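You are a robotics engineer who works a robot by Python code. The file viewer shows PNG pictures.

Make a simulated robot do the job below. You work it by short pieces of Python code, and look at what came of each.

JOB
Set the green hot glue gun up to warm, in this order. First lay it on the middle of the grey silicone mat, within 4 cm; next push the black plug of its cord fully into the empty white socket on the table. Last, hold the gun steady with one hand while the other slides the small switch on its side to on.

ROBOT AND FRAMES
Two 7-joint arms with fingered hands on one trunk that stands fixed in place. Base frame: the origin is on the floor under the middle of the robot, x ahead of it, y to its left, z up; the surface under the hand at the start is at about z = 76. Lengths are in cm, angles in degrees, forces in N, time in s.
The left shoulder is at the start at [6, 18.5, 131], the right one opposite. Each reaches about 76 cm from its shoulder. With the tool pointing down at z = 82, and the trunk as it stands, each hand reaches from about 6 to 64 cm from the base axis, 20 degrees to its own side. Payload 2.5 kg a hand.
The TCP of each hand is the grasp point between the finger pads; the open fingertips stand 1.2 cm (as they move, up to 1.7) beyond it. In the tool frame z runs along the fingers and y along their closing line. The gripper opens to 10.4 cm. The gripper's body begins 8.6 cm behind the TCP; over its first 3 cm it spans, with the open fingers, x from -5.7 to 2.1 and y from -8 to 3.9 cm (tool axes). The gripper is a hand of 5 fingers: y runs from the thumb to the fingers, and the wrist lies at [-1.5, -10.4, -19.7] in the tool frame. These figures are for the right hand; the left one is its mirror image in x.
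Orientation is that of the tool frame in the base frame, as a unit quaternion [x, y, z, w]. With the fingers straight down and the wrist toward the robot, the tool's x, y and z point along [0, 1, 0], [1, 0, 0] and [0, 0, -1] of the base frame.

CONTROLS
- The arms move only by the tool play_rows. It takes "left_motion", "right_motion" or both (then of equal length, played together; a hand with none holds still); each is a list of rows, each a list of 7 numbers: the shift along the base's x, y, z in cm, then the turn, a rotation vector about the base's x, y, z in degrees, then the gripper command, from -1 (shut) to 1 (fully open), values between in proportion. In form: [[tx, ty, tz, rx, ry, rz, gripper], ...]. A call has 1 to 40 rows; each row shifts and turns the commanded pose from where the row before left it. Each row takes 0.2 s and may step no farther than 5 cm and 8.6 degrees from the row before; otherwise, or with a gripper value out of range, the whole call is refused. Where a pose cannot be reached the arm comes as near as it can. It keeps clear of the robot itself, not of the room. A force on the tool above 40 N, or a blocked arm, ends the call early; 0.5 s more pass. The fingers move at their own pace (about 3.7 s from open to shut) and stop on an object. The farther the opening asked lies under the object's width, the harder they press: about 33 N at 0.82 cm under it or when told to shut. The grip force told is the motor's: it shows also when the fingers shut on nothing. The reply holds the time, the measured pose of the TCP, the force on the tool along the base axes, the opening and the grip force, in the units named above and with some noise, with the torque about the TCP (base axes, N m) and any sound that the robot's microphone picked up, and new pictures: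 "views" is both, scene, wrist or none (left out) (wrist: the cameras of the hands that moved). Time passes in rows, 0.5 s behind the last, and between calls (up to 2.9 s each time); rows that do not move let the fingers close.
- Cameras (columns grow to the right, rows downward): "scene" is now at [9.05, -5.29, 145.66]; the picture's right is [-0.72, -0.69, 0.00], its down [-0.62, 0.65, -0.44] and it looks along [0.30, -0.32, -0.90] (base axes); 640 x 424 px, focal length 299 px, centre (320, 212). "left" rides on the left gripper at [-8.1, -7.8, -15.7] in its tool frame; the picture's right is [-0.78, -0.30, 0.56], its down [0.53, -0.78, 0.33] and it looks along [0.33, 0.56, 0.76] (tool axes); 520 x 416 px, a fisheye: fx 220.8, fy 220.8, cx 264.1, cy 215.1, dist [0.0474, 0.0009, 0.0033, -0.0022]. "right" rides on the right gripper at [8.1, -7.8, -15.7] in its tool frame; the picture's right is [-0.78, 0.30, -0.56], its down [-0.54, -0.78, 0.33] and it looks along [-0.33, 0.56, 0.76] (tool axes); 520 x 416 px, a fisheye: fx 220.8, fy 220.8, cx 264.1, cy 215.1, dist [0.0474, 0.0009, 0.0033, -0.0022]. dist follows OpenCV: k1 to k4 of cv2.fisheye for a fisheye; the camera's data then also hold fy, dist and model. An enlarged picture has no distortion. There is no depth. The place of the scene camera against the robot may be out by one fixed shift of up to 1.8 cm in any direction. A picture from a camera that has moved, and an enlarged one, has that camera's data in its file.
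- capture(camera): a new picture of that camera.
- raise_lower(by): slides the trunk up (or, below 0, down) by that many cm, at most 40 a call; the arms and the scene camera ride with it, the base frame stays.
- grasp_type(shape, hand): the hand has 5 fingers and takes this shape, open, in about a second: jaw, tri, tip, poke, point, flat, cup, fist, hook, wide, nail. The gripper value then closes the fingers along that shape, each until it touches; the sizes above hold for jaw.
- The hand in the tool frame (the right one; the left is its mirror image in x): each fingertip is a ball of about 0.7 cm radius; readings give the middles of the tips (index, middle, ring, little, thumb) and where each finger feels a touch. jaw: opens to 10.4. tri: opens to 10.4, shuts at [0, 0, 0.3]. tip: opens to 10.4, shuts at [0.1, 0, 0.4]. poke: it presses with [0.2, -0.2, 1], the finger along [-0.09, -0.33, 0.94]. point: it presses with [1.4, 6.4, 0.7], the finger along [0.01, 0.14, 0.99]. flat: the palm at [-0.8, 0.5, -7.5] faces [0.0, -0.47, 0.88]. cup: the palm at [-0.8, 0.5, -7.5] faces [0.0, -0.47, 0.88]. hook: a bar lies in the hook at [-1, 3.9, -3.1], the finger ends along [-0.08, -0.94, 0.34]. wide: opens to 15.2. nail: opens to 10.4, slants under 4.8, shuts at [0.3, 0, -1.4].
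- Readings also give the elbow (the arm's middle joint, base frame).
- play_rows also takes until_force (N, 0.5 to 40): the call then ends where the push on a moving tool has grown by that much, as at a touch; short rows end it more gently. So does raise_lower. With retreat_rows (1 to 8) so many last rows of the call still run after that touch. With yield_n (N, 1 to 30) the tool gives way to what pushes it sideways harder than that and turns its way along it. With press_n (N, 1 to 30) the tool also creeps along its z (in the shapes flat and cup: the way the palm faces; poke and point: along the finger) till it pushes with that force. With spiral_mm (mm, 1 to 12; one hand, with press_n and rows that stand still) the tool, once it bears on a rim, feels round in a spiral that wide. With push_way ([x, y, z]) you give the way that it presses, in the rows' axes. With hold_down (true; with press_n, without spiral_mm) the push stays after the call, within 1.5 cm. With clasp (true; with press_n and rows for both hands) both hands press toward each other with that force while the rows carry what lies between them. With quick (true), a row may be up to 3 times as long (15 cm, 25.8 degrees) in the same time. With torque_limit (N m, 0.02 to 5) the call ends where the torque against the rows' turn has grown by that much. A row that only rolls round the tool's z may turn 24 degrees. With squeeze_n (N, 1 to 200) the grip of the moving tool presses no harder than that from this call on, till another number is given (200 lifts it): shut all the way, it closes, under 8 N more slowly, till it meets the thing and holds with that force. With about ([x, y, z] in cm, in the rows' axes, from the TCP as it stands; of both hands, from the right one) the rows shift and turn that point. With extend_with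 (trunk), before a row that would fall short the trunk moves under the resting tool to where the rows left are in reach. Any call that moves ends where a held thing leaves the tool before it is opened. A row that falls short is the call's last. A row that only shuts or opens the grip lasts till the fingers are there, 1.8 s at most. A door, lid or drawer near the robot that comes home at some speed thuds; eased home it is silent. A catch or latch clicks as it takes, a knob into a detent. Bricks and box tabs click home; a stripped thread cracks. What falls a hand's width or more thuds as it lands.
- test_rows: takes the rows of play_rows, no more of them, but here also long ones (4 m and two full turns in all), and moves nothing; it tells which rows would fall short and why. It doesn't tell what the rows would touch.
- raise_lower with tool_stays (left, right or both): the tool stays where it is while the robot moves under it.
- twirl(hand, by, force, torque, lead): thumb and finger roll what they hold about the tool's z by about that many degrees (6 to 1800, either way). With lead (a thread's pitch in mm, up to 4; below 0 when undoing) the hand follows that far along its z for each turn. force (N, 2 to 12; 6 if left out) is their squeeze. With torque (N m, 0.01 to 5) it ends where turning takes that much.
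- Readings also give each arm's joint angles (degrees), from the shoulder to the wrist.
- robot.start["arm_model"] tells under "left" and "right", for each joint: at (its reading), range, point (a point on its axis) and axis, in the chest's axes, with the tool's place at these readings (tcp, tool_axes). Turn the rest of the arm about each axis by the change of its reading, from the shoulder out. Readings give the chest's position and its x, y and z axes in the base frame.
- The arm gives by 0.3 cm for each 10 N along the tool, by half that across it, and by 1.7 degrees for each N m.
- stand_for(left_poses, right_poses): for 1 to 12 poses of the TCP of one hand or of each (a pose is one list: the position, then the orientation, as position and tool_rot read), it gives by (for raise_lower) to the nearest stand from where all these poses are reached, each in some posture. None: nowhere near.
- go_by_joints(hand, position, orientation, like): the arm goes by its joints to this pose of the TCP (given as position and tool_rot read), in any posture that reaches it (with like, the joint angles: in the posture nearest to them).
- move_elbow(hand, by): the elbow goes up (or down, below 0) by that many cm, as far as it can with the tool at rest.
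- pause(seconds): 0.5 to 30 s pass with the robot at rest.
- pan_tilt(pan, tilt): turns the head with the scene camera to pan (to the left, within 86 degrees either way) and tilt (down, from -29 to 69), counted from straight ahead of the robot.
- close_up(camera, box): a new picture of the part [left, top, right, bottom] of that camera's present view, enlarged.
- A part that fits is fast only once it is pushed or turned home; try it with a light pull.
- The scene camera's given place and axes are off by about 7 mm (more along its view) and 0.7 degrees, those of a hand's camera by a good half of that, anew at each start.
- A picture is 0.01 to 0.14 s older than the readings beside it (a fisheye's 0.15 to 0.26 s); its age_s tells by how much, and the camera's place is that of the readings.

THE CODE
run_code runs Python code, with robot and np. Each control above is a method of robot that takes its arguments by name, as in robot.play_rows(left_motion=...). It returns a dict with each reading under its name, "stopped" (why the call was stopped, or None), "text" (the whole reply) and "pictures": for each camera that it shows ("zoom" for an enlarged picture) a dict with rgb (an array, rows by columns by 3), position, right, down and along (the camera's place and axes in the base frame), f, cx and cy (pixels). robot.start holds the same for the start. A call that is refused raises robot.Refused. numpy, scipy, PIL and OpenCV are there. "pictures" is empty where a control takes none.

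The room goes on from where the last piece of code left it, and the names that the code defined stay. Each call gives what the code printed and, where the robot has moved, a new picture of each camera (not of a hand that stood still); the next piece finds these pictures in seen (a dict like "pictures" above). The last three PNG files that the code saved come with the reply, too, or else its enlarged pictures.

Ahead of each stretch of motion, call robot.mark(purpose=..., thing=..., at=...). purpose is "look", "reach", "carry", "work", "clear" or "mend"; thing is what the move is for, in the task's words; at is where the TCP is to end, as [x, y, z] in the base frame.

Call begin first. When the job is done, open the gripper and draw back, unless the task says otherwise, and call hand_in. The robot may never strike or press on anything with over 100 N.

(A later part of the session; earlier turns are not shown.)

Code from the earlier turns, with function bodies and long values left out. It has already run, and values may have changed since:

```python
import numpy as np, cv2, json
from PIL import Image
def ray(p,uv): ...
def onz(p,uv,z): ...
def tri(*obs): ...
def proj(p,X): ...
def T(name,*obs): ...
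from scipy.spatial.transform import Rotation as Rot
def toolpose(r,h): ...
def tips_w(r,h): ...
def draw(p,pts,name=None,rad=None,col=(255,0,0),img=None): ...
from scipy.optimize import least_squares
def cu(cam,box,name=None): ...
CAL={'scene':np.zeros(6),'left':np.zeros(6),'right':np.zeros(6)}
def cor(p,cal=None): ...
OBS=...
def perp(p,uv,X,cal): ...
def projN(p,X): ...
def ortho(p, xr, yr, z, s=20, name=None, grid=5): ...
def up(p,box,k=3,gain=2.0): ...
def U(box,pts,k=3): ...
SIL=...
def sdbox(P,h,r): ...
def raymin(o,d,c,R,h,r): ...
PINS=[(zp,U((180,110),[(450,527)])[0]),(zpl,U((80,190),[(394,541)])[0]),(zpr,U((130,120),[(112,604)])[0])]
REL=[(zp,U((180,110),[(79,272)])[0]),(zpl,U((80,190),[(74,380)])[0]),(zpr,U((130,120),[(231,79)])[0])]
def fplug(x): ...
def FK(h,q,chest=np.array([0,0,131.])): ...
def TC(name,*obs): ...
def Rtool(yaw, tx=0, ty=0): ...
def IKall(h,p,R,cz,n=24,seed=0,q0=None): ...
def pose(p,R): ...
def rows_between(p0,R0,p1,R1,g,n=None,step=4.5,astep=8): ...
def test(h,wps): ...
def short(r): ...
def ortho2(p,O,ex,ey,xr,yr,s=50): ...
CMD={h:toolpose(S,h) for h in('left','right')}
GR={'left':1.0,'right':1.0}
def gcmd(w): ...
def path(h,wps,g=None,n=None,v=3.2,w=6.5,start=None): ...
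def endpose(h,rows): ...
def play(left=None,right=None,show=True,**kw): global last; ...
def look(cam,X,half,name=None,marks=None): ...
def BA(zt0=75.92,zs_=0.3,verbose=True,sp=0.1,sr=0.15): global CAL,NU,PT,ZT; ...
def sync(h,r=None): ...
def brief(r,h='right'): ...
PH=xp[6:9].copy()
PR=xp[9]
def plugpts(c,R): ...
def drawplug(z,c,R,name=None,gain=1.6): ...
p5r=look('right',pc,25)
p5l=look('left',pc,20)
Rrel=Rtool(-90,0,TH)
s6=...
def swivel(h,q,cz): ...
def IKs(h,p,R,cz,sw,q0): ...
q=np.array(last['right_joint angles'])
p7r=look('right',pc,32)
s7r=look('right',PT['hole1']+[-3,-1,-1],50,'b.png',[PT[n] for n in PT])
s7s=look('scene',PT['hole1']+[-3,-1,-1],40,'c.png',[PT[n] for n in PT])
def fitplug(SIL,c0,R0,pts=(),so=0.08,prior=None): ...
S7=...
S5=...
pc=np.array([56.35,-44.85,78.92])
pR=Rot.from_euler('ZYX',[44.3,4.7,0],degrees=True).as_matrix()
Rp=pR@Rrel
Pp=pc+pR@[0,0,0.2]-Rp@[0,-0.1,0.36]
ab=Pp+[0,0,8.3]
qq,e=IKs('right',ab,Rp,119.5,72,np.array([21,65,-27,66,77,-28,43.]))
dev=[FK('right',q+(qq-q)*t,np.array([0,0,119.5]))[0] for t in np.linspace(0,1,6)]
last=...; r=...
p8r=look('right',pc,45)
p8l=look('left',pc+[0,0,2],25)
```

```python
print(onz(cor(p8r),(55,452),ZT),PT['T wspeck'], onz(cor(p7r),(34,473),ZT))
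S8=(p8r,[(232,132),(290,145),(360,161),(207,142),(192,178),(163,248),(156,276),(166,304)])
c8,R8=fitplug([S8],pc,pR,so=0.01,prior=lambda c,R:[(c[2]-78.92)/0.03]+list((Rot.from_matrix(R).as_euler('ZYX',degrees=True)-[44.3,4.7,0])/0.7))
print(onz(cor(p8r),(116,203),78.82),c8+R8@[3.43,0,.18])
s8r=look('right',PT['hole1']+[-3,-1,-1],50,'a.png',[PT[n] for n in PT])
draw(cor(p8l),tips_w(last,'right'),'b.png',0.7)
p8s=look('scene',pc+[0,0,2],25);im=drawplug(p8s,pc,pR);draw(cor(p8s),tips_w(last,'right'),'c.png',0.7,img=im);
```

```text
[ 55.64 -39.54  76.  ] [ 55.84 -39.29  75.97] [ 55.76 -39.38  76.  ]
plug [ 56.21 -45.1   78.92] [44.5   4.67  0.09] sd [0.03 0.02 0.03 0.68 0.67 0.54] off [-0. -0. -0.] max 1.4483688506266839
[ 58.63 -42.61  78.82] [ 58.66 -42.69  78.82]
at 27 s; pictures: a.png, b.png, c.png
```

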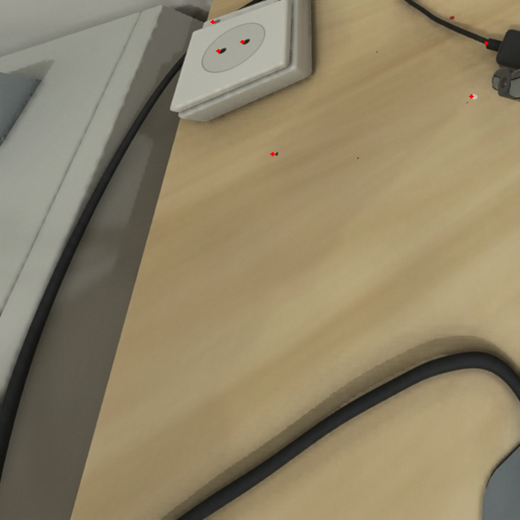

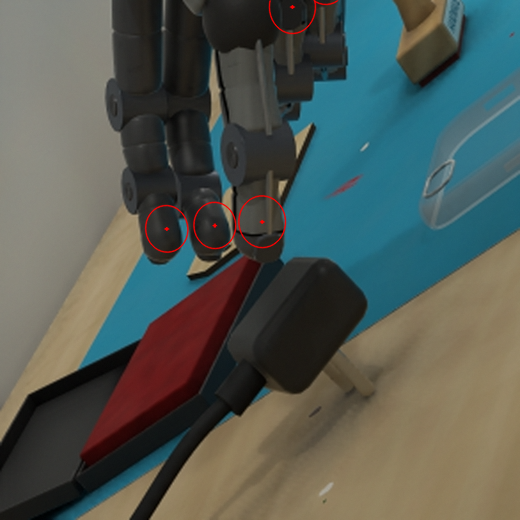

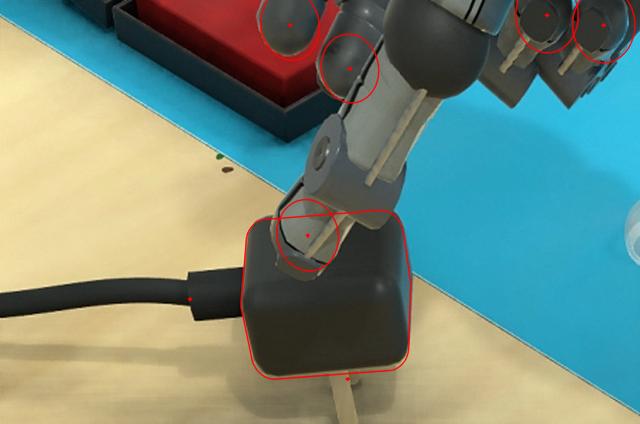

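```python
pc=np.array([56.2,-45.07,79.02])
Pp=pc+pR@[0,0,0.2]-Rp@[0,-0.1,0.36];print(Pp)
rows=path('right',[(Pp,Rp)],gcmd(5.2),n=4)
r=play(right=rows,views='none',show=False);brief(r)
p9r=look('right',pc,45);drawplug(p9r,pc,pR,'a.png')
p9l=look('left',pc+[0,0,1],18);Image.fromarray(np.clip(p9l['rgb']*1.7,0,255).astype(np.uint8)).save('b.png')
p9s=look('scene',pc+[0,0,0],25);Image.fromarray(np.clip(p9s['rgb']*1.7,0,255).astype(np.uint8)).save('c.png')
```

```text
[ 56.13 -45.28  79.51]
stopped None t 28.6
   right_position: [56.16, -45.2, 79.27]
   right_tool_rot: [0.877, 0.357, 0.296, -0.121]
   right_wrist_force: [1.0, -0.2, 0.3]
   right_moment: [0.02, 0.01, 0.01]
   right_opening: 5.08
   right_gripper_force: 0.1
   right_shape: tri
   right_fingertips: [[0.8, 3.18, 0.42], [-0.89, 3.32, 0.43], [-2.52, -0.72, -5.42], [-3.65, -0.8, -6.03], [0.01, -3.3, 0.33]]
   right_joint angles: [30.9, 65.0, -27.0, 71.9, 66.6, -38.7, 53.4]
   right_elbow: [13.69, -42.73, 95.07]
   right joints allow a turn about the tool's z of: [80.0, -10.0]
at 29 s; pictures: scene, right, a.png, b.png, c.png
```

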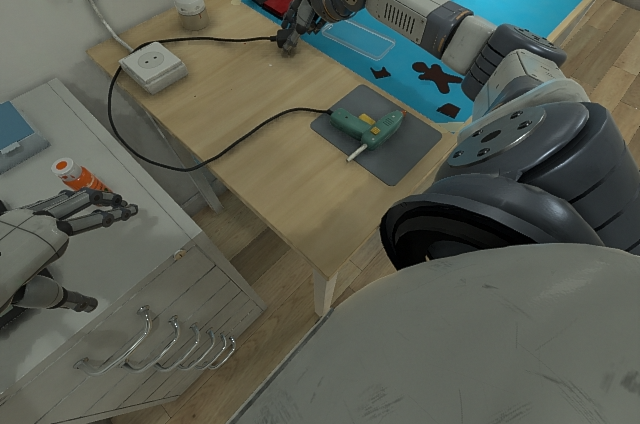

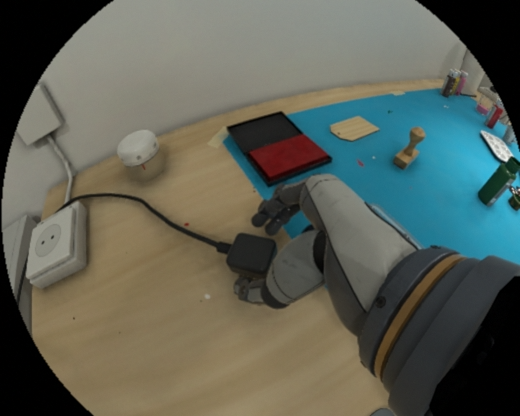

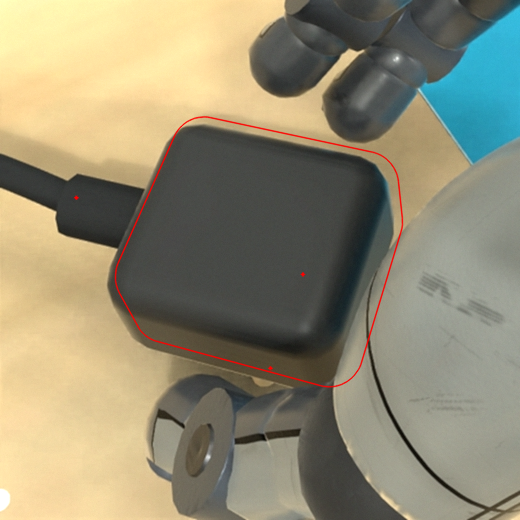

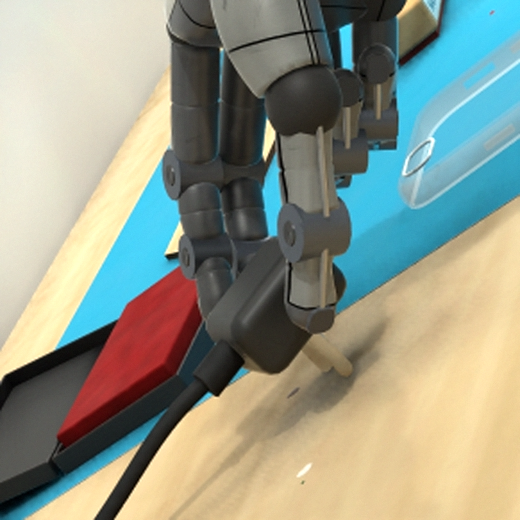

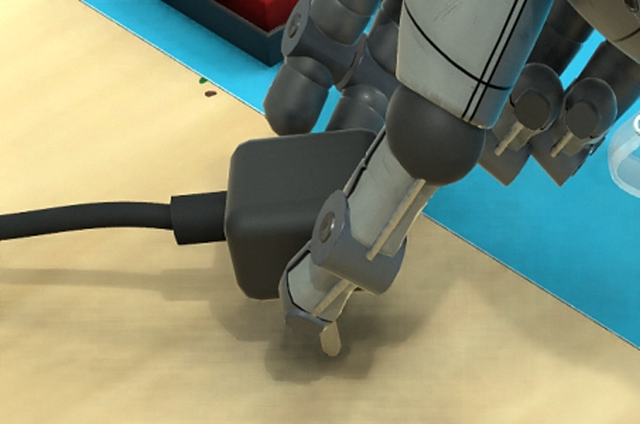

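```python
S9=(p9r,[(205,125),(290,139),(360,152),(386,175),(394,225),(385,280),(178,129),(160,165),(120,250),(107,285),(116,318),(140,348),(220,368),(300,386)])
c9,R9=fitplug([S9],pc,pR,so=0.01,prior=lambda c,R:[(c[2]-78.92)/0.15]+list((Rot.from_matrix(R).as_euler('ZYX',degrees=True)-[44.3,4.7,0])/0.7))
tgt=np.array([c9[0],c9[1],78.95])+pR@[0,0,0.2]-Rp@[0,-0.05,0.36];d=tgt-np.array(last['right_position']);print(d)
assert np.linalg.norm(d)<0.5
r=play(right=[[float(d[0]),float(d[1]),float(d[2]),0,0,0,-1],[0,0,0,0,0,0,-1],[0,0,0,0,0,0,-1],[0,0,0,0,0,0,-1],[0,0,0,0,0,0,-1]],squeeze_n=33,views='none',show=False);brief(r)
p10r=look('right',pc,45);Image.fromarray(np.clip(p10r['rgb']*1.7,0,255).astype(np.uint8)).save('a.png')
p10l=look('left',pc+[0,0,1],18);Image.fromarray(np.clip(p10l['rgb']*1.7,0,255).astype(np.uint8)).save('b.png')
p10s=look('scene',pc+[0,0,0],25);Image.fromarray(np.clip(p10s['rgb']*1.7,0,255).astype(np.uint8)).save('c.png')
```

```text
plug [ 56.11 -44.91  79.08] [45.31  5.33  0.09] sd [0.04 0.02 0.06 0.65 0.65 0.49] off [-0. -0. -0.] max 2.1512356912762174
[-0.16  0.11  0.17]
stopped None t 30.0
   right_position: [56.01, -45.14, 79.5]
   right_tool_rot: [0.877, 0.357, 0.296, -0.122]
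   right_wrist_force: [-0.2, -0.3, 0.1]
   right_mean force: [0.26, -0.13, 0.2]
   right_moment: [0.01, -0.01, -0.03]
   right_opening: 2.93
   right_gripper_force: 33.3
   right_shape: tri
   right_fingertips: [[0.77, 2.14, 0.35], [-0.86, 2.1, 0.36], [-2.45, -0.72, -5.75], [-3.62, -0.82, -6.45], [0.02, -2.31, 0.24]]
   right_touch: [[0.77, 1.66, 0.43], [-0.93, 1.69, 0.23], -, -, [0.03, -1.93, 0.25]]
   right_joint angles: [30.5, 65.5, -26.9, 72.7, 66.4, -38.8, 54.1]
   right_elbow: [13.26, -42.83, 95.15]
   right joints allow a turn about the tool's z of: [80.0, -10.0]
at 30 s; pictures: scene, right, a.png, b.png, c.png
```

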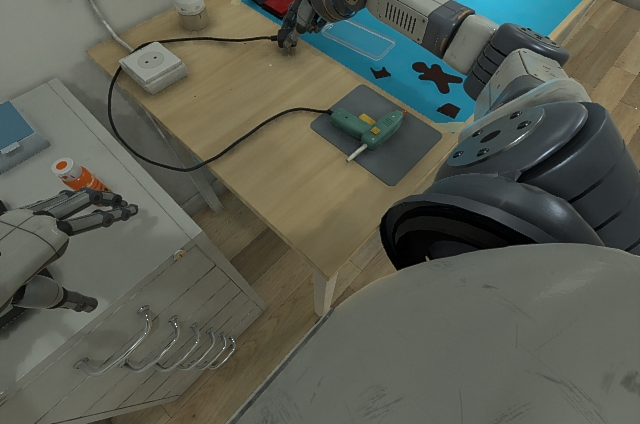

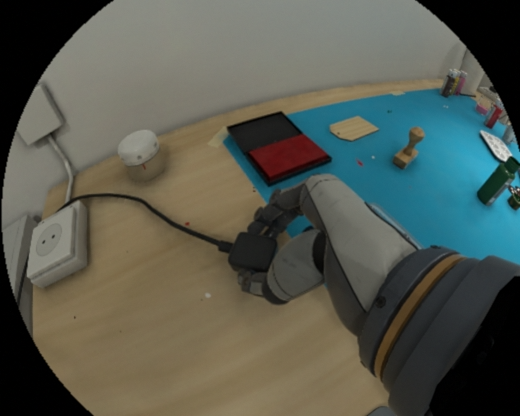

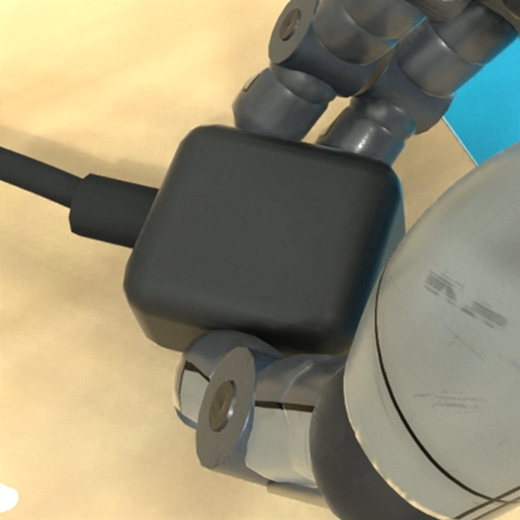

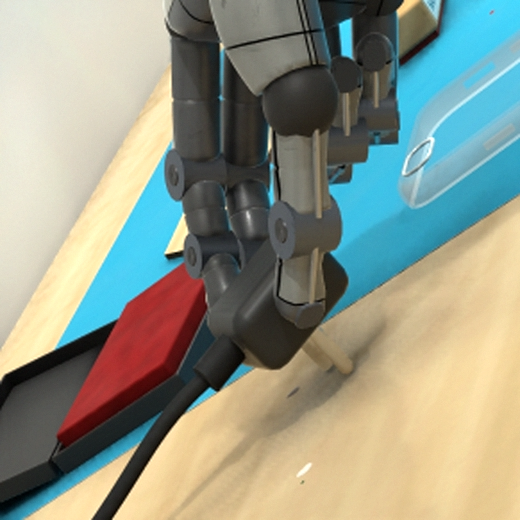

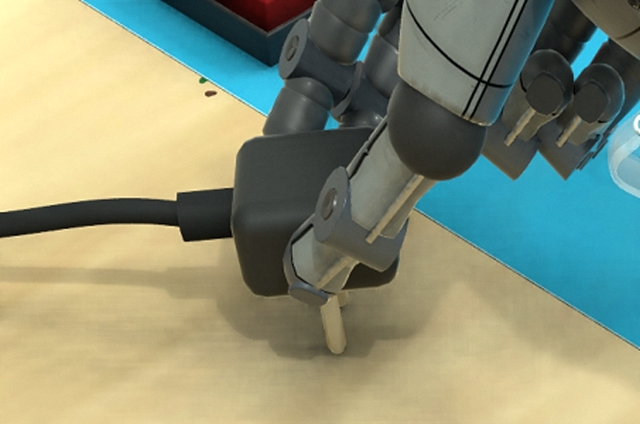

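```python
SC=(PT['hole1']+PT['hole2'])/2
Ps=SC+[0,0,1.17+0.22]-Rrel@[0,-0.1,0.33];print(SC,Ps)
p0,R0=CMD['right']
near=Ps+[-2.6,-3.2,4.2]
rows=path('right',[(p0+[0.3,0.4,2.5],R0),(p0+[5,8,6.3],Rtool(-58,0,40)),(near,Rrel)],v=2.4,w=5)
p1,R1=endpose('right',rows)
more=rows_between(p1,R1,Ps+[0,0,3],Rrel,-1,n=2)+rows_between(Ps+[0,0,3],Rrel,Ps+[0.4,0,-0.8],Rrel,-1,n=2)
t=robot.test_rows(right_motion=rows+[[float(a) for a in m] for m in more]);print(len(rows),t['text'])
if short(t)=='ok':
    robot.mark(purpose='carry',thing='black plug to the white socket',at=[float(a) for a in Ps+[0,0,2.4]])
    r=play(right=rows,views='none',show=False);brief(r)
    p,R=toolpose(r,'right')
    p11r=look('right',p+[1,1,-2],60);Image.fromarray(np.clip(p11r['rgb']*1.3,0,255).astype(np.uint8)).save('a.png')
    p11l=look('left',p+[0,0,-2],18);Image.fromarray(np.clip(p11l['rgb']*1.3,0,255).astype(np.uint8)).save('b.png')
    p11s=look('scene',p+[0,1,-3],32);Image.fromarray(np.clip(p11s['rgb']*1.5,0,255).astype(np.uint8)).save('c.png')
```

```text
[ 69.9  -21.11  79.54] [ 69.68 -21.21  81.18]
14 every row is in reach
right fingertips at the last pose, as now bent (base frame): [[71.0, -23.3, 80.4], [69.7, -23.3, 79.4], [64.4, -20.5, 82.8], [63.1, -20.4, 82.6], [70.3, -18.9, 80.0]]
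stopped None t 33.3
   right_position: [67.17, -24.56, 85.22]
   right_tool_rot: [0.934, 0.001, 0.357, -0.001]
   right_wrist_force: [-0.2, 0.4, -0.2]
   right_moment: [0.02, 0.02, 0.03]
   right_opening: 2.57
   right_gripper_force: 33.0
   right_shape: tri
   right_fingertips: [[0.77, 2.14, 0.35], [-0.89, 1.98, 0.33], [-2.53, -0.4, -6.65], [-3.69, -0.57, -7.05], [0.24, -2.34, 0.33]]
   right_touch: [[0.91, 1.74, 0.41], [-0.92, 1.57, 0.32], -, -, [0.23, -1.95, 0.31]]
   right_joint angles: [60.8, 16.1, -42.7, 62.4, -5.4, -88.5, 125.2]
   right_elbow: [29.66, -24.75, 93.43]
   right joints allow a turn about the tool's z of: [50.0, -190.0]
at 33 s; pictures: scene, right, a.png, b.png, c.png
```

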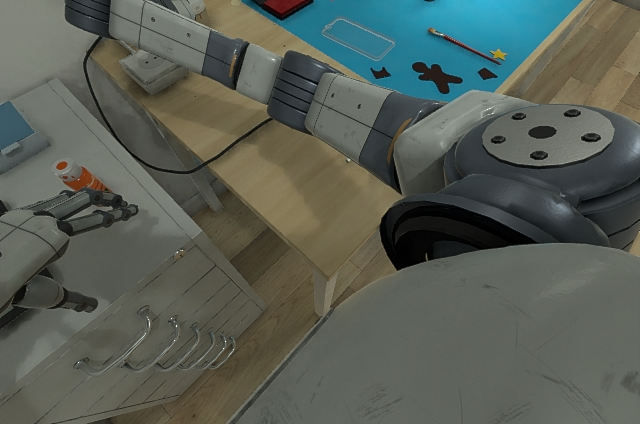

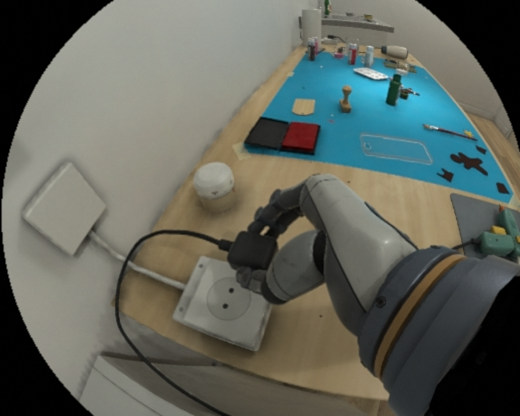

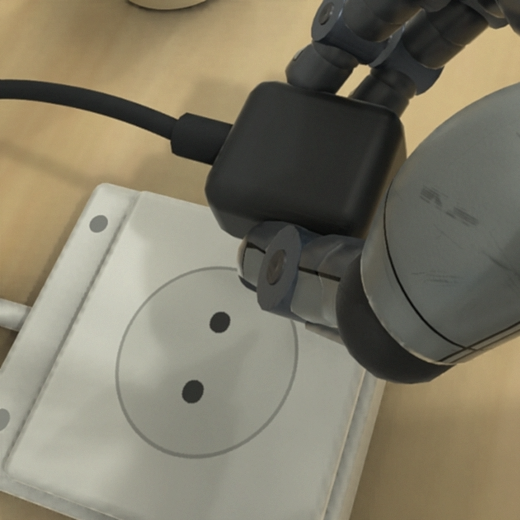

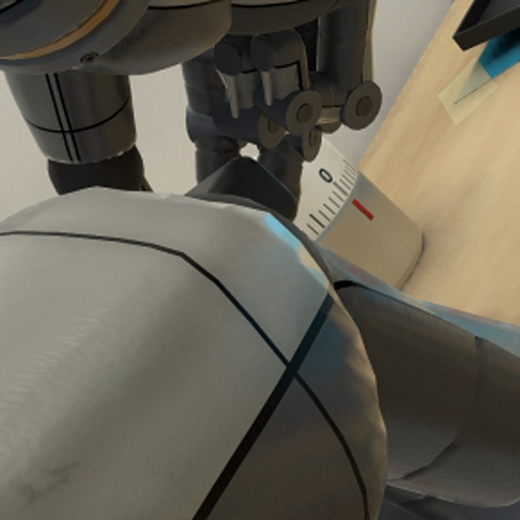

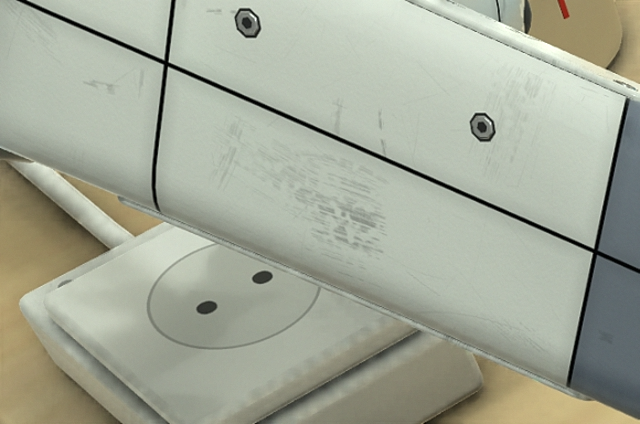

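```python
p12r=look('right',p+[0,0,-0.4],40)
def snap(z,uvs,cen):
    g=cv2.GaussianBlur(cv2.cvtColor(np.ascontiguousarray(z['rgb']),cv2.COLOR_RGB2GRAY).astype(np.float32),(0,0),1.0)
    gx=cv2.Sobel(g,cv2.CV_32F,1,0);gy=cv2.Sobel(g,cv2.CV_32F,0,1);m=np.hypot(gx,gy)
    from scipy.ndimage import map_coordinates
    out=[]
    for uv in uvs:
        d=np.array(uv,float)-cen;d/=np.linalg.norm(d);t=np.linspace(-5,5,41);P=np.array(uv)+t[:,None]*d
        out.append(tuple(P[np.argmax(map_coordinates(m,[P[:,1],P[:,0]],order=3))]))
    return out
S10r=(p10r,snap(p10r,[(215,124),(190,130),(175,158),(162,180),(132,255),(124,285),(135,315),(155,345),(175,349),(403,195),(404,225),(300,353)],(265,240)))
S10s=(p10s,snap(p10s,[(255,136),(238,150),(234,175),(236,255),(242,285),(265,297),(370,288),(392,278)],(315,215)))
S10l=(p10l,snap(p10l,[(255,360),(280,369),(295,356),(335,300),(348,278),(341,258)],(280,300)))
r10=None
c10,R10=fitplug([S10r,S10s,S10l],pc,pR,[(p10s,(337,344),np.array([0,.95,-2.85])),(p10l,(347,366),np.array([0,.95,-2.85])),(p10l,(326,364),np.array([0,-.95,-2.85])),(p10s,(179,217),np.array([3.43,0,.18])),(p10r,(81,203),np.array([3.43,0,.18])),(p10l,(208,381),np.array([3.43,0,.18]))],so=0.1)
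T10=(np.array([56.01,-45.14,79.5]),Rot.from_quat([0.877,0.357,0.296,-0.122]).as_matrix())
c10b,R10b=fitplug([S10r],c10,R10,[(p10r,(81,203),np.array([3.43,0,.18]))],so=0.005,prior=lambda c,R:list(np.degrees(Rot.from_matrix(R@R10.T).as_rotvec())/0.5))
print('in tool',T10[1].T@(c10-T10[0]),T10[1].T@(c10b-T10[0]))
cg=p+R@T10[1].T@(c10b-T10[0]);Rg2=R@T10[1].T@R10b;print(cg,Rot.from_matrix(Rg2).as_euler('ZYX',degrees=True))
drawplug(p12r,cg,Rg2,'a.png');drawplug(p10r,c10b,R10b,'b.png')
print('holes',onz(cor(p11r),(192.5,391.5),SC[2]),onz(cor(p11r),(219.5,322),SC[2]),onz(cor(p11r),(98.5,223.5),PT['screw2'][2]))
print('holes scene',onz(cor(p11s),(206.5,307.5),SC[2]),onz(cor(p11s),(262,277),SC[2]))
```

```text
plug [ 56.35 -45.21  78.81] [46.46  4.8   0.58] sd [0.08 0.08 0.1  0.58 0.48 0.45] off [ 0.03 -0.01  0.01 -0.06 -0.06 -0.11 -0.27  0.19 -0.01] max 10.111694029167284
plug [ 56.31 -45.2   78.85] [47.27  5.47  0.92] sd [0.04 0.01 0.08 0.48 0.48 0.38] off [0. 0. 0.] max 9.269126814009233
in tool [-0.26  0.29  0.66] [-0.26  0.25  0.62]
[ 67.39 -24.81  84.59] [3.04 1.   0.61]
holes [ 69.89 -20.2   79.54] [ 69.91 -22.08  79.54] [ 75.17 -24.09  78.67]
holes scene [ 69.85 -20.12  79.54] [ 69.86 -22.02  79.54]
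at 33 s; pictures: a.png, b.png
```

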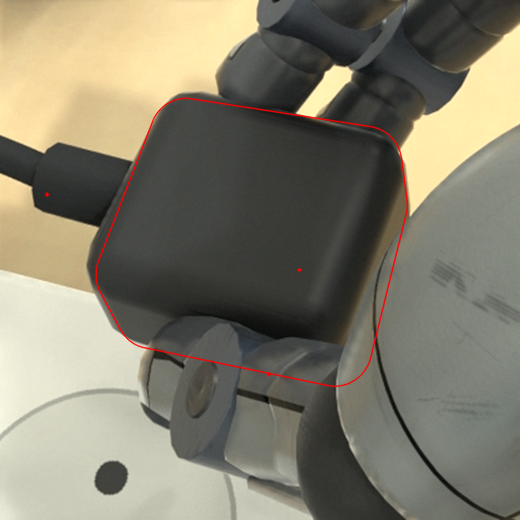

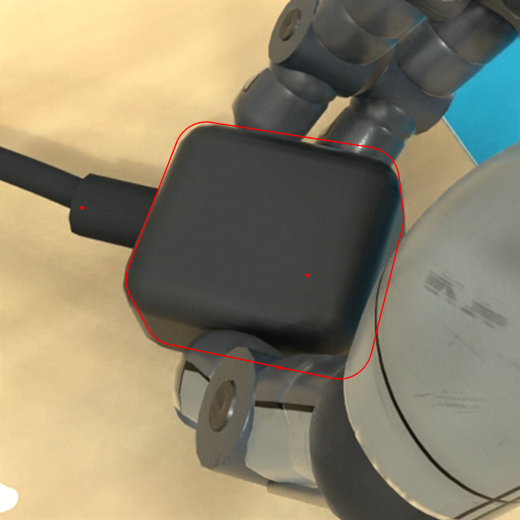

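```python
S10r=(p10r,snap(p10r,[(215,124),(190,130),(175,158),(162,180),(132,255),(124,285),(135,315),(155,345),(175,349),(403,195),(404,225),(308,141)],(265,240)))
S12=(p12r,snap(p12r,[(205,94),(180,92),(160,102),(148,125),(137,152),(96,235),(87,266),(98,300),(118,335),(135,346),(308,114),(405,175),(408,200)],(248,235)))
S9s=(p9r,snap(p9r,S9[1],(250,255)));S8s=(p8r,snap(p8r,S8[1],(280,245)));S7s=(p7r,snap(p7r,S7[1],(280,240)))
RELS={id(p12r):[(75,146),(100,152),(125,159),(45,210),(70,218),(95,224)],id(p10r):[(100,175),(125,180.5),(150,186),(80,234),(105,240),(130,246)],
 id(p9r):[(85,175),(110,181),(135,186),(65,234),(90,240),(112,246)]}
views=[(SIL[0],0),(SIL[1],0),(SIL[2],0),(S5,0),(S7s,0),(S8s,0),(S9s,0),(S10r,1),(S10s,1),(S10l,1),(S12,2)]
ptsA=[(a,uv,'rel') for a,uv in REL]+[(a,uv,'p1') for a,uv in PINS]+[(p10s,(337,344),'p1'),(p10l,(347,366),'p1'),(p10l,(326,364),'p2'),(p10s,(179,217),'rel'),(p10l,(208,381),'rel'),(p5r,(125,385),'p1'),(p5r,(177,397),'p2')]
def fj(x):
    h=x[18:21];rr_=x[21];res=[]
    for i,((z,uvs),k) in enumerate(views):
        c=x[6*k:6*k+3];Rk=Rot.from_euler('ZYX',x[6*k+3:6*k+6],degrees=True).as_matrix();off=x[26+3*i:29+3*i]
        for uv in uvs:
            o,d=RAY[(id(z),tuple(uv))];res.append(raymin(o+off,d,c,Rk,h,rr_)/0.025)
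        for uv in RELS.get(id(z),[]):
            o,d=RAY[(id(z),tuple(uv))];n=np.cross(d,Rk[:,0]);n/=np.linalg.norm(n);res.append((abs((o+off-c-Rk[:,2]*x[24])@n)-x[25])/0.025)
        loc={'rel':[x[23],0,x[24]],'p1':[0,.95,-x[22]],'p2':[0,-.95,-x[22]]}
        for zz,uv,nm in ptsA:
            if zz is z:
                o,d=RAY[(id(z),tuple(uv))];v=c+Rk@loc[nm]-o-off;res+=list((v-d*(v@d))/0.04)
        res+=list(off/(0.002 if k==2 else 0.15))
    res+=[x[5]/0.2,(x[2]-x[22]-0.2-ZT)/0.1]
    return np.array(res)
RAY={}
for (z,uvs),k in views:
    for uv in list(uvs)+RELS.get(id(z),[])+[u for zz,u,_ in ptsA if zz is z]: RAY[(id(z),tuple(uv))]=ray(cor(z),uv)
x0=[56.3,-44.9,78.95,44.3,4.7,0,56.3,-45.2,78.9,45,5,0,67.4,-24.7,84.6,1,0,0,1.97,1.75,1.17,.55,2.85,3.43,.18,.5]+[0]*33
s=least_squares(fj,x0,loss='soft_l1',f_scale=2,diff_step=1e-5,x_scale=1.0);xj=s.x;sd=np.sqrt(np.diag(np.linalg.pinv(s.jac.T@s.jac)))
for k in range(3):print(xj[6*k:6*k+6],sd[6*k:6*k+6])
print(xj[18:26],xj[26:].reshape(-1,3),np.abs(s.fun).max())
PH=xj[18:21].copy();PR=xj[21]
cg=xj[12:15];Rg2=Rot.from_euler('ZYX',xj[15:18],degrees=True).as_matrix()
drawplug(p12r,cg,Rg2,'a.png');print(R.T@(cg-p),T10[1].T@(xj[6:9]-xj[26+21:26+24]-T10[0]))
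```

```text
[ 56.25 -44.86  79.03  44.08   5.09  -0.04] [0.08 0.07 0.08 0.24 0.3  0.19]
[ 56.35 -45.12  78.92  44.2    5.28  -0.02] [0.12 0.12 0.11 0.41 0.38 0.8 ]
[ 67.36 -24.65  84.91  -2.32   1.14   2.08] [0.03 0.05 0.08 0.85 1.53 2.31]
[1.98 1.78 1.17 0.61 2.91 3.42 0.18 0.53] [[ 0.02  0.04  0.01]
 [-0.08 -0.29 -0.02]
 [-0.05 -0.03 -0.06]
 [ 0.08 -0.11  0.09]
 [-0.05  0.06 -0.  ]
 [ 0.08  0.23  0.03]
 [ 0.01  0.05  0.14]
 [ 0.14 -0.    0.02]
 [-0.   -0.01 -0.05]
 [-0.14  0.01  0.03]
 [-0.   -0.    0.  ]] 9.76423877231834
[-0.07  0.1   0.36] [-0.24  0.12  0.57]
at 33 s; pictures: a.png
```

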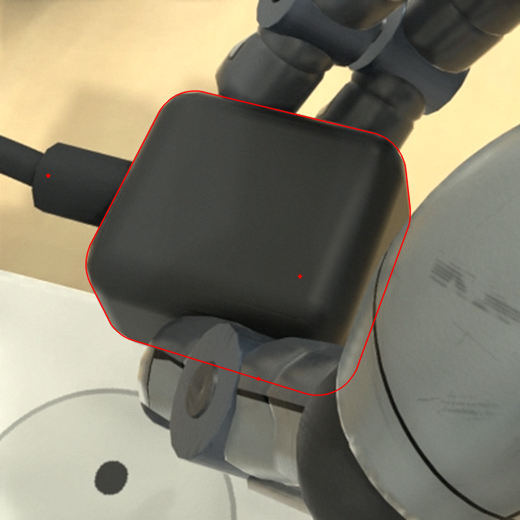

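```python
cT=np.array([-0.1,0.1,0.43]);RT=R.T@Rot.from_euler('ZYX',[-2.3,0.8,2.0],degrees=True).as_matrix()
Rins=RT.T.copy()
SCn=np.array([69.90,-21.14,79.54])
Phov=SCn+[0,0,3.1+0.55]-Rins@cT;print(Phov)
sync('right')
rows=path('right',[(Phov,Rins)],n=5)
t=robot.test_rows(right_motion=rows+[[0,0,-1,0,0,0,-1]]*3);print(short(t))
r=play(right=rows,views='none',show=False);brief(r)
p,R=toolpose(r,'right')
p13r=look('right',p+[1,1,-2],70,'a.png',[PT['screw1'],PT['screw2']]);drawplug(p13r,p+R@cT,R@RT,'b.png',1.2)
print([proj(cor(p13r),PT[n]) for n in('screw1','screw2')])
p13l=look('left',SCn+[0,0,1],18);Image.fromarray(np.clip(p13l['rgb']*1.3,0,255).astype(np.uint8)).save('c.png')
```

```text
[ 69.68 -21.04  83.57]
ok
stopped None t 34.7
   right_position: [69.73, -20.82, 83.43]
   right_tool_rot: [0.931, 0.026, 0.365, 0.01]
   right_wrist_force: [0.3, -0.1, 0.2]
   right_moment: [0.0, -0.01, 0.03]
   right_opening: 2.51
   right_gripper_force: 33.3
   right_shape: tri
   right_fingertips: [[0.77, 2.14, 0.35], [-0.73, 2.13, 0.25], [-2.53, -0.4, -6.65], [-3.69, -0.57, -7.05], [0.08, -2.28, 0.25]]
   right_touch: [[0.84, 1.71, 0.4], [-0.74, 1.74, 0.31], -, -, [0.14, -1.86, 0.32]]
   right_joint angles: [63.9, 7.6, -45.6, 47.8, -9.5, -80.6, 128.7]
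   right_elbow: [30.64, -20.88, 94.25]
   right joints allow a turn about the tool's z of: [20.0, -170.0]
[array([146.41, 278.98]), array([224.85, 131.4 ])]
at 35 s; pictures: scene, right, a.png, b.png, c.png
```

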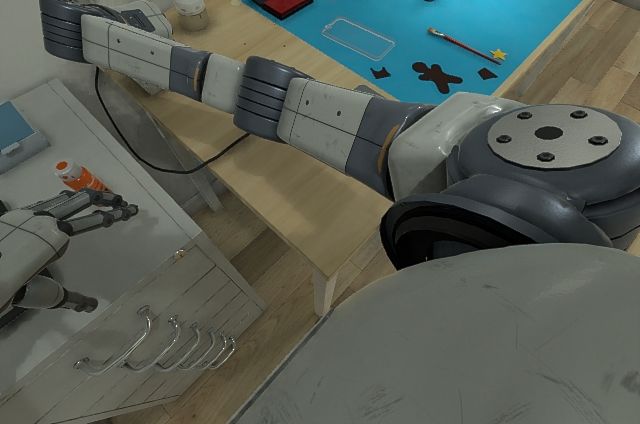

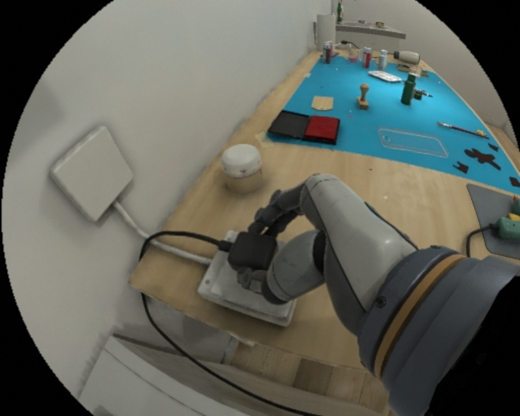

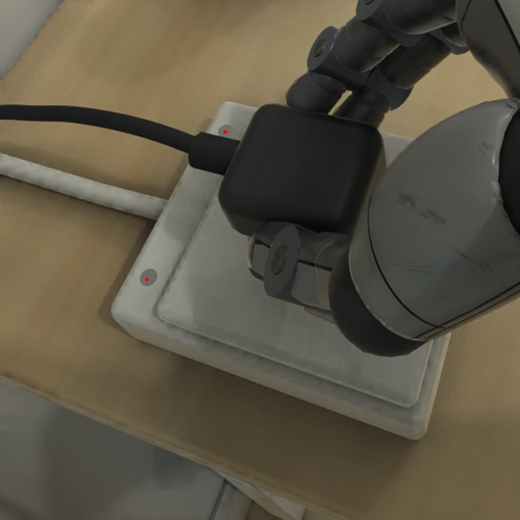

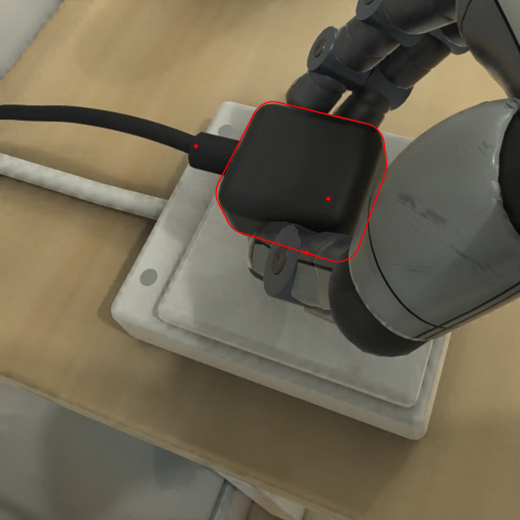

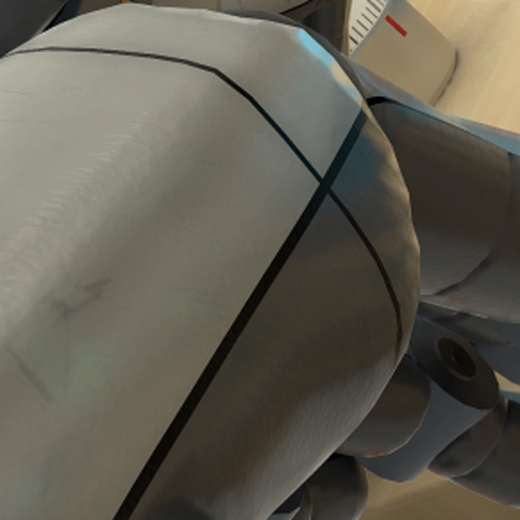

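```python
def inhand(c0,R0,name='a.png'):
    z=look('right',p+[0,0,-0.4],40)
    base=[(205,96),(180,95),(162,104),(150,125),(139,152),(100,235),(91,268),(101,300),(120,335),(135,346),(308,114),(405,175),(408,200)]
    relb=[(75,149),(100,155),(125,161),(50,215),(72,221),(95,227)]
    # map the base pixels into this zoom (same camera mount)
    def mp(uv): return ((uv[0]-p12r['cx'])/p12r['f']*z['f']+z['cx'],(uv[1]-p12r['cy'])/p12r['f']*z['f']+z['cy'])
    uvs=snap(z,[mp(u) for u in base],np.array(mp((248,235))))
    rl=[snap(z,[mp(u)],np.array(mp(u))+[ -25,100])[0] for u in relb]
    zc=cor(z);A=[ray(zc,u) for u in uvs];B=[ray(zc,u) for u in rl]
    def f(x):
        c=x[:3];Rk=Rot.from_rotvec(np.radians(x[3:6])).as_matrix()@R0
        res=[raymin(o,d,c,Rk,PH,PR)/0.025 for o,d in A]
        for o,d in B:
            n=np.cross(d,Rk[:,0]);n/=np.linalg.norm(n);res.append((abs((o-c-Rk[:,2]*0.18)@n)-0.53)/0.025)
        return np.array(res+list((c-c0)/0.1)+list(x[3:6]/2))
    s=least_squares(f,list(c0)+[0.1,0.1,0.1],loss='soft_l1',f_scale=2);x=s.x;Rk=Rot.from_rotvec(np.radians(x[3:6])).as_matrix()@R0
    im=drawplug(z,x[:3],Rk)
    for u in uvs+rl: cv2.circle(im,(int(round(u[0])),int(round(u[1]))),2,(0,255,0),-1)
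    Image.fromarray(im).save(name)
    print(x[:3],Rot.from_matrix(Rk).as_euler('ZYX',degrees=True),np.abs(s.fun).max(),'cam',z['position'])
    return x[:3],Rk,z
c13,R13,z13=inhand(p+R@[-0.18,0.11,0.5],R@Rrel.T)
print('pin mid',c13+R13@[0,0,-3.1],p13r['position'])
print(onz(cor(p13r),(148.5,277),78.7)-[75.12,-18.12,78.7],onz(cor(p13r),(226.5,131),78.67)-[75.17,-24.09,78.67])
```

```text
[ 69.96 -20.97  82.95] [ 1.41  0.07 -1.26] 0.5682341579197114 cam [ 64.7  -12.64 100.11]
pin mid [ 69.96 -21.04  79.85] [ 64.7  -12.64 100.11]
[-0.05 -0.06  0.  ] [-0.09 -0.01  0.  ]
at 35 s; pictures: a.png
```

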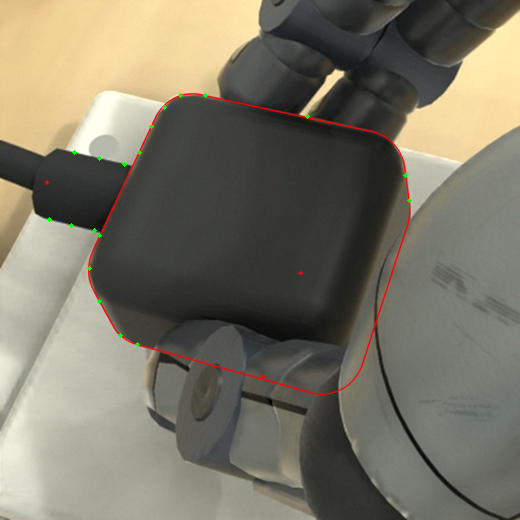

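```python
robot.mark(purpose='work',thing='push the black plug into the white socket',at=[69.6,-21.0,81.15])
r=play(right=[[-0.13,-0.18,-0.05,1.0,0,-1.2,-1]],views='none',show=False);print(r['right_position'],r['right_wrist_force'])
r=play(right=[[0,0,0,0,0,0,-1]]*10,press_n=22,spiral_mm=3,push_way=[0,0,-1],views='none',show=False);brief(r)
p,R=toolpose(r,'right')
p14r=look('right',p+[1,1,-2],60);drawplug(p14r,np.array([69.83,-21.17,79.54+1.17]),np.eye(3),'a.png',1.3)
p14s=look('scene',SCn,30,'b.png')
```

```text
[69.52, -21.2, 83.35] [0.3, -0.2, -0.5]
stopped stopped in row 10 (right hand): it sank and bears again, or is held from two sides; the commanded pose is now the measured one t 43.1
   right_position: [69.67, -21.14, 80.97]
   right_tool_rot: [0.921, 0.029, 0.388, 0.01]
   right_wrist_force: [0.1, 1.2, 4.5]
   right_mean force: [0.48, -0.81, 8.15]
   right_moment: [0.05, 0.05, -0.04]
   right_opening: 2.47
   right_gripper_force: 32.8
   right_shape: tri
   right_fingertips: [[1.0, 2.08, 0.39], [-0.8, 2.05, 0.27], [-2.53, -0.4, -6.65], [-3.69, -0.57, -7.05], [0.27, -2.41, 0.35]]
   right_touch: [[0.99, 1.68, 0.41], [-0.79, 1.63, 0.34], -, -, [0.17, -1.83, 0.27]]
   right_joint angles: [59.8, 8.4, -45.7, 48.6, -12.9, -76.7, 133.0]
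   right_elbow: [29.94, -21.1, 92.59]
   right joints allow a turn about the tool's z of: [30.0, -170.0]
   the right tool went since the first touch: [0.01, -0.05, -1.3]
   heard: snap
   stopped in row 10 (right hand): it sank and bears again, or is held from two sides; the commanded pose is now the measured one
at 43 s; pictures: scene, right, a.png, b.png
```

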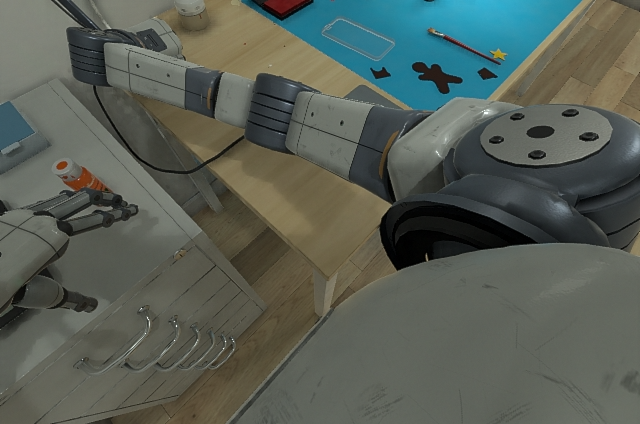

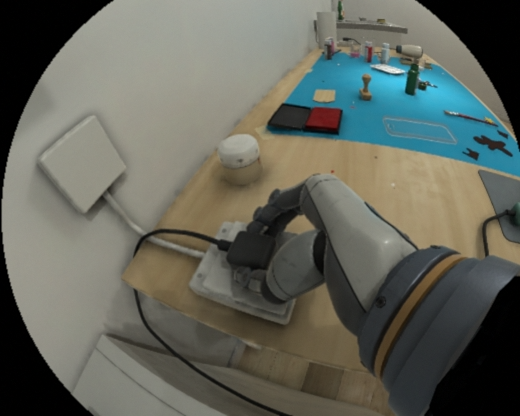

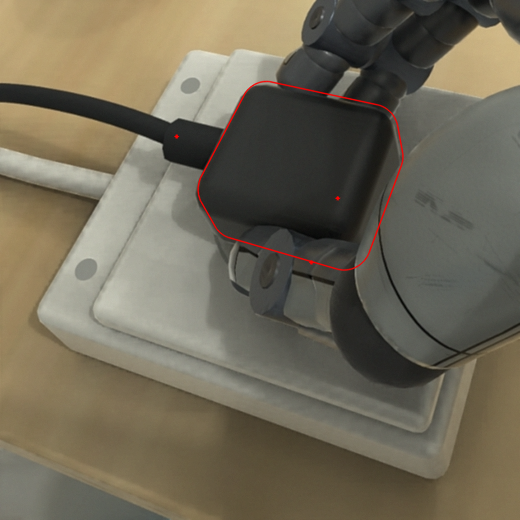

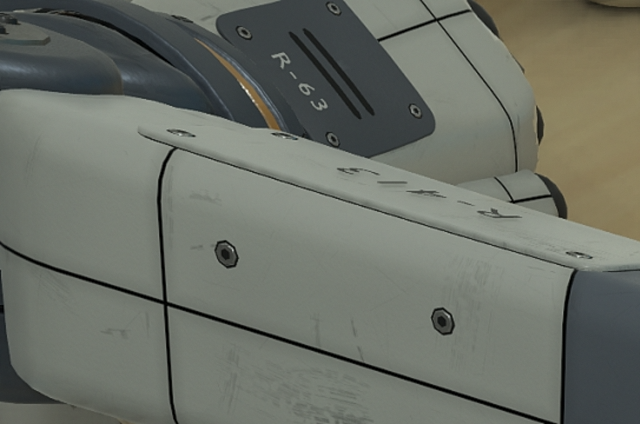

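```python
robot.mark(purpose='work',thing='light pull on the black plug to check it holds',at=[69.67,-21.14,81.2])
r=play(right=[[0,0,0.1,0,0,0,-1]]*3+[[0,0,0,0,0,0,-1]]*2,until_force=8,views='none',show=False);brief(r)
p,R=toolpose(r,'right')
p15r=look('right',p+[1,1,-2],60);drawplug(p15r,np.array([69.83,-21.17,79.54+1.17]),np.eye(3),'a.png',1.3);
```

```text
stopped None t 44.2
   right_position: [69.66, -21.14, 81.01]
   right_tool_rot: [0.922, 0.027, 0.386, 0.01]
   right_wrist_force: [0.9, 0.6, -1.8]
   right_mean force: [1.03, 0.19, -1.39]
   right_moment: [0.05, 0.04, -0.05]
   right_opening: 2.47
   right_gripper_force: 32.9
   right_shape: tri
   right_fingertips: [[0.84, 2.15, 0.44], [-0.8, 2.05, 0.27], [-2.53, -0.4, -6.65], [-3.69, -0.57, -7.05], [0.24, -2.4, 0.24]]
   right_touch: [[1.04, 1.72, 0.36], [-0.79, 1.59, 0.28], -, -, [0.27, -1.91, 0.35]]
   right_joint angles: [59.9, 8.3, -45.6, 48.7, -12.8, -77.0, 132.8]
   right_elbow: [30.22, -20.9, 92.58]
   right joints allow a turn about the tool's z of: [30.0, -170.0]
at 44 s; pictures: scene, a.png
```

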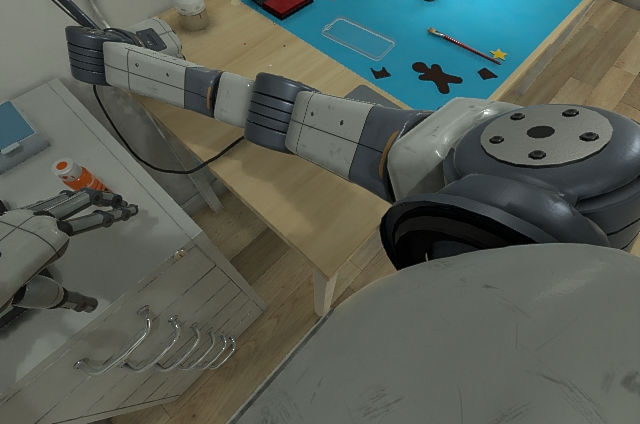

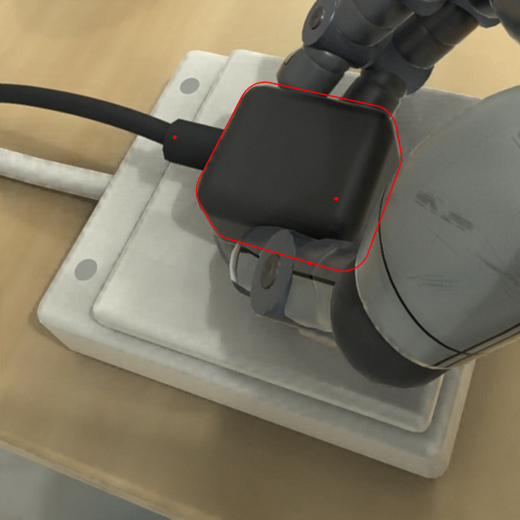

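```python
robot.mark(purpose='clear',thing='black plug',at=[67.0,-21.2,85.0])
r=play(right=[[0,0,0,0,0,0,gcmd(5.8)]],views='none',show=False);print(r['right_opening'],r['stopped'],r['right_position'],r['right_wrist_force'])
robot.mark(purpose='reach',thing='small switch of the glue gun',at=[28,-30,77])
r=robot.grasp_type(shape='point',hand='left');last={**last,**r};brief(r,'left')
G6={n:onz(cor(s6),uv,z) for n,uv,z in(('hscrew',(198,173),78.87),('led',(221,188),78.85),('rscrew',(306,269),78.9),('fscrew',(375.5,184),78.86),('switch',(313,238),79.3),('tip',(422.5,153),77.6),('stick',(223,341),77.6))}
print(G6)
p16r=look('right',p+[1,1,-2],60);drawplug(p16r,np.array([69.83,-21.17,79.54+1.17]),np.eye(3),'a.png',1.3);
```

```text
5.86 None [69.61, -21.14, 81.22] [0.2, 0.2, -0.1]
stopped None t 47.3
   left_position: [34.95, 3.95, 84.88]
   left_tool_rot: [0.961, 0.213, 0.038, 0.17]
   left_wrist_force: [-0.5, 0.2, -1.4]
   left_moment: [-0.03, 0.0, -0.01]
   left_opening: 9.6
   left_gripper_force: 0.0
   left_shape: point
   left_fingertips: [[-1.39, 6.35, 0.04], [0.93, -0.65, -5.59], [2.54, -1.07, -5.85], [3.76, -1.09, -6.22], [-1.97, 3.33, -2.68]]
   left_joint angles: [21.3, 45.9, -23.6, 135.2, 71.0, -64.2, -9.6]
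   left_elbow: [14.87, 37.25, 87.59]
{'hscrew': array([ 34.13, -36.96,  78.87]), 'led': array([ 32.59, -37.13,  78.85]), 'rscrew': array([ 25.99, -36.54,  78.9 ]), 'fscrew': array([ 26.65, -43.19,  78.86]), 'switch': array([ 26.82, -38.03,  79.3 ]), 'tip': array([ 26.34, -47.34,  77.6 ]), 'stick': array([ 26.7 , -30.87,  77.6 ])}
at 47 s; pictures: scene, right, left, a.png
```

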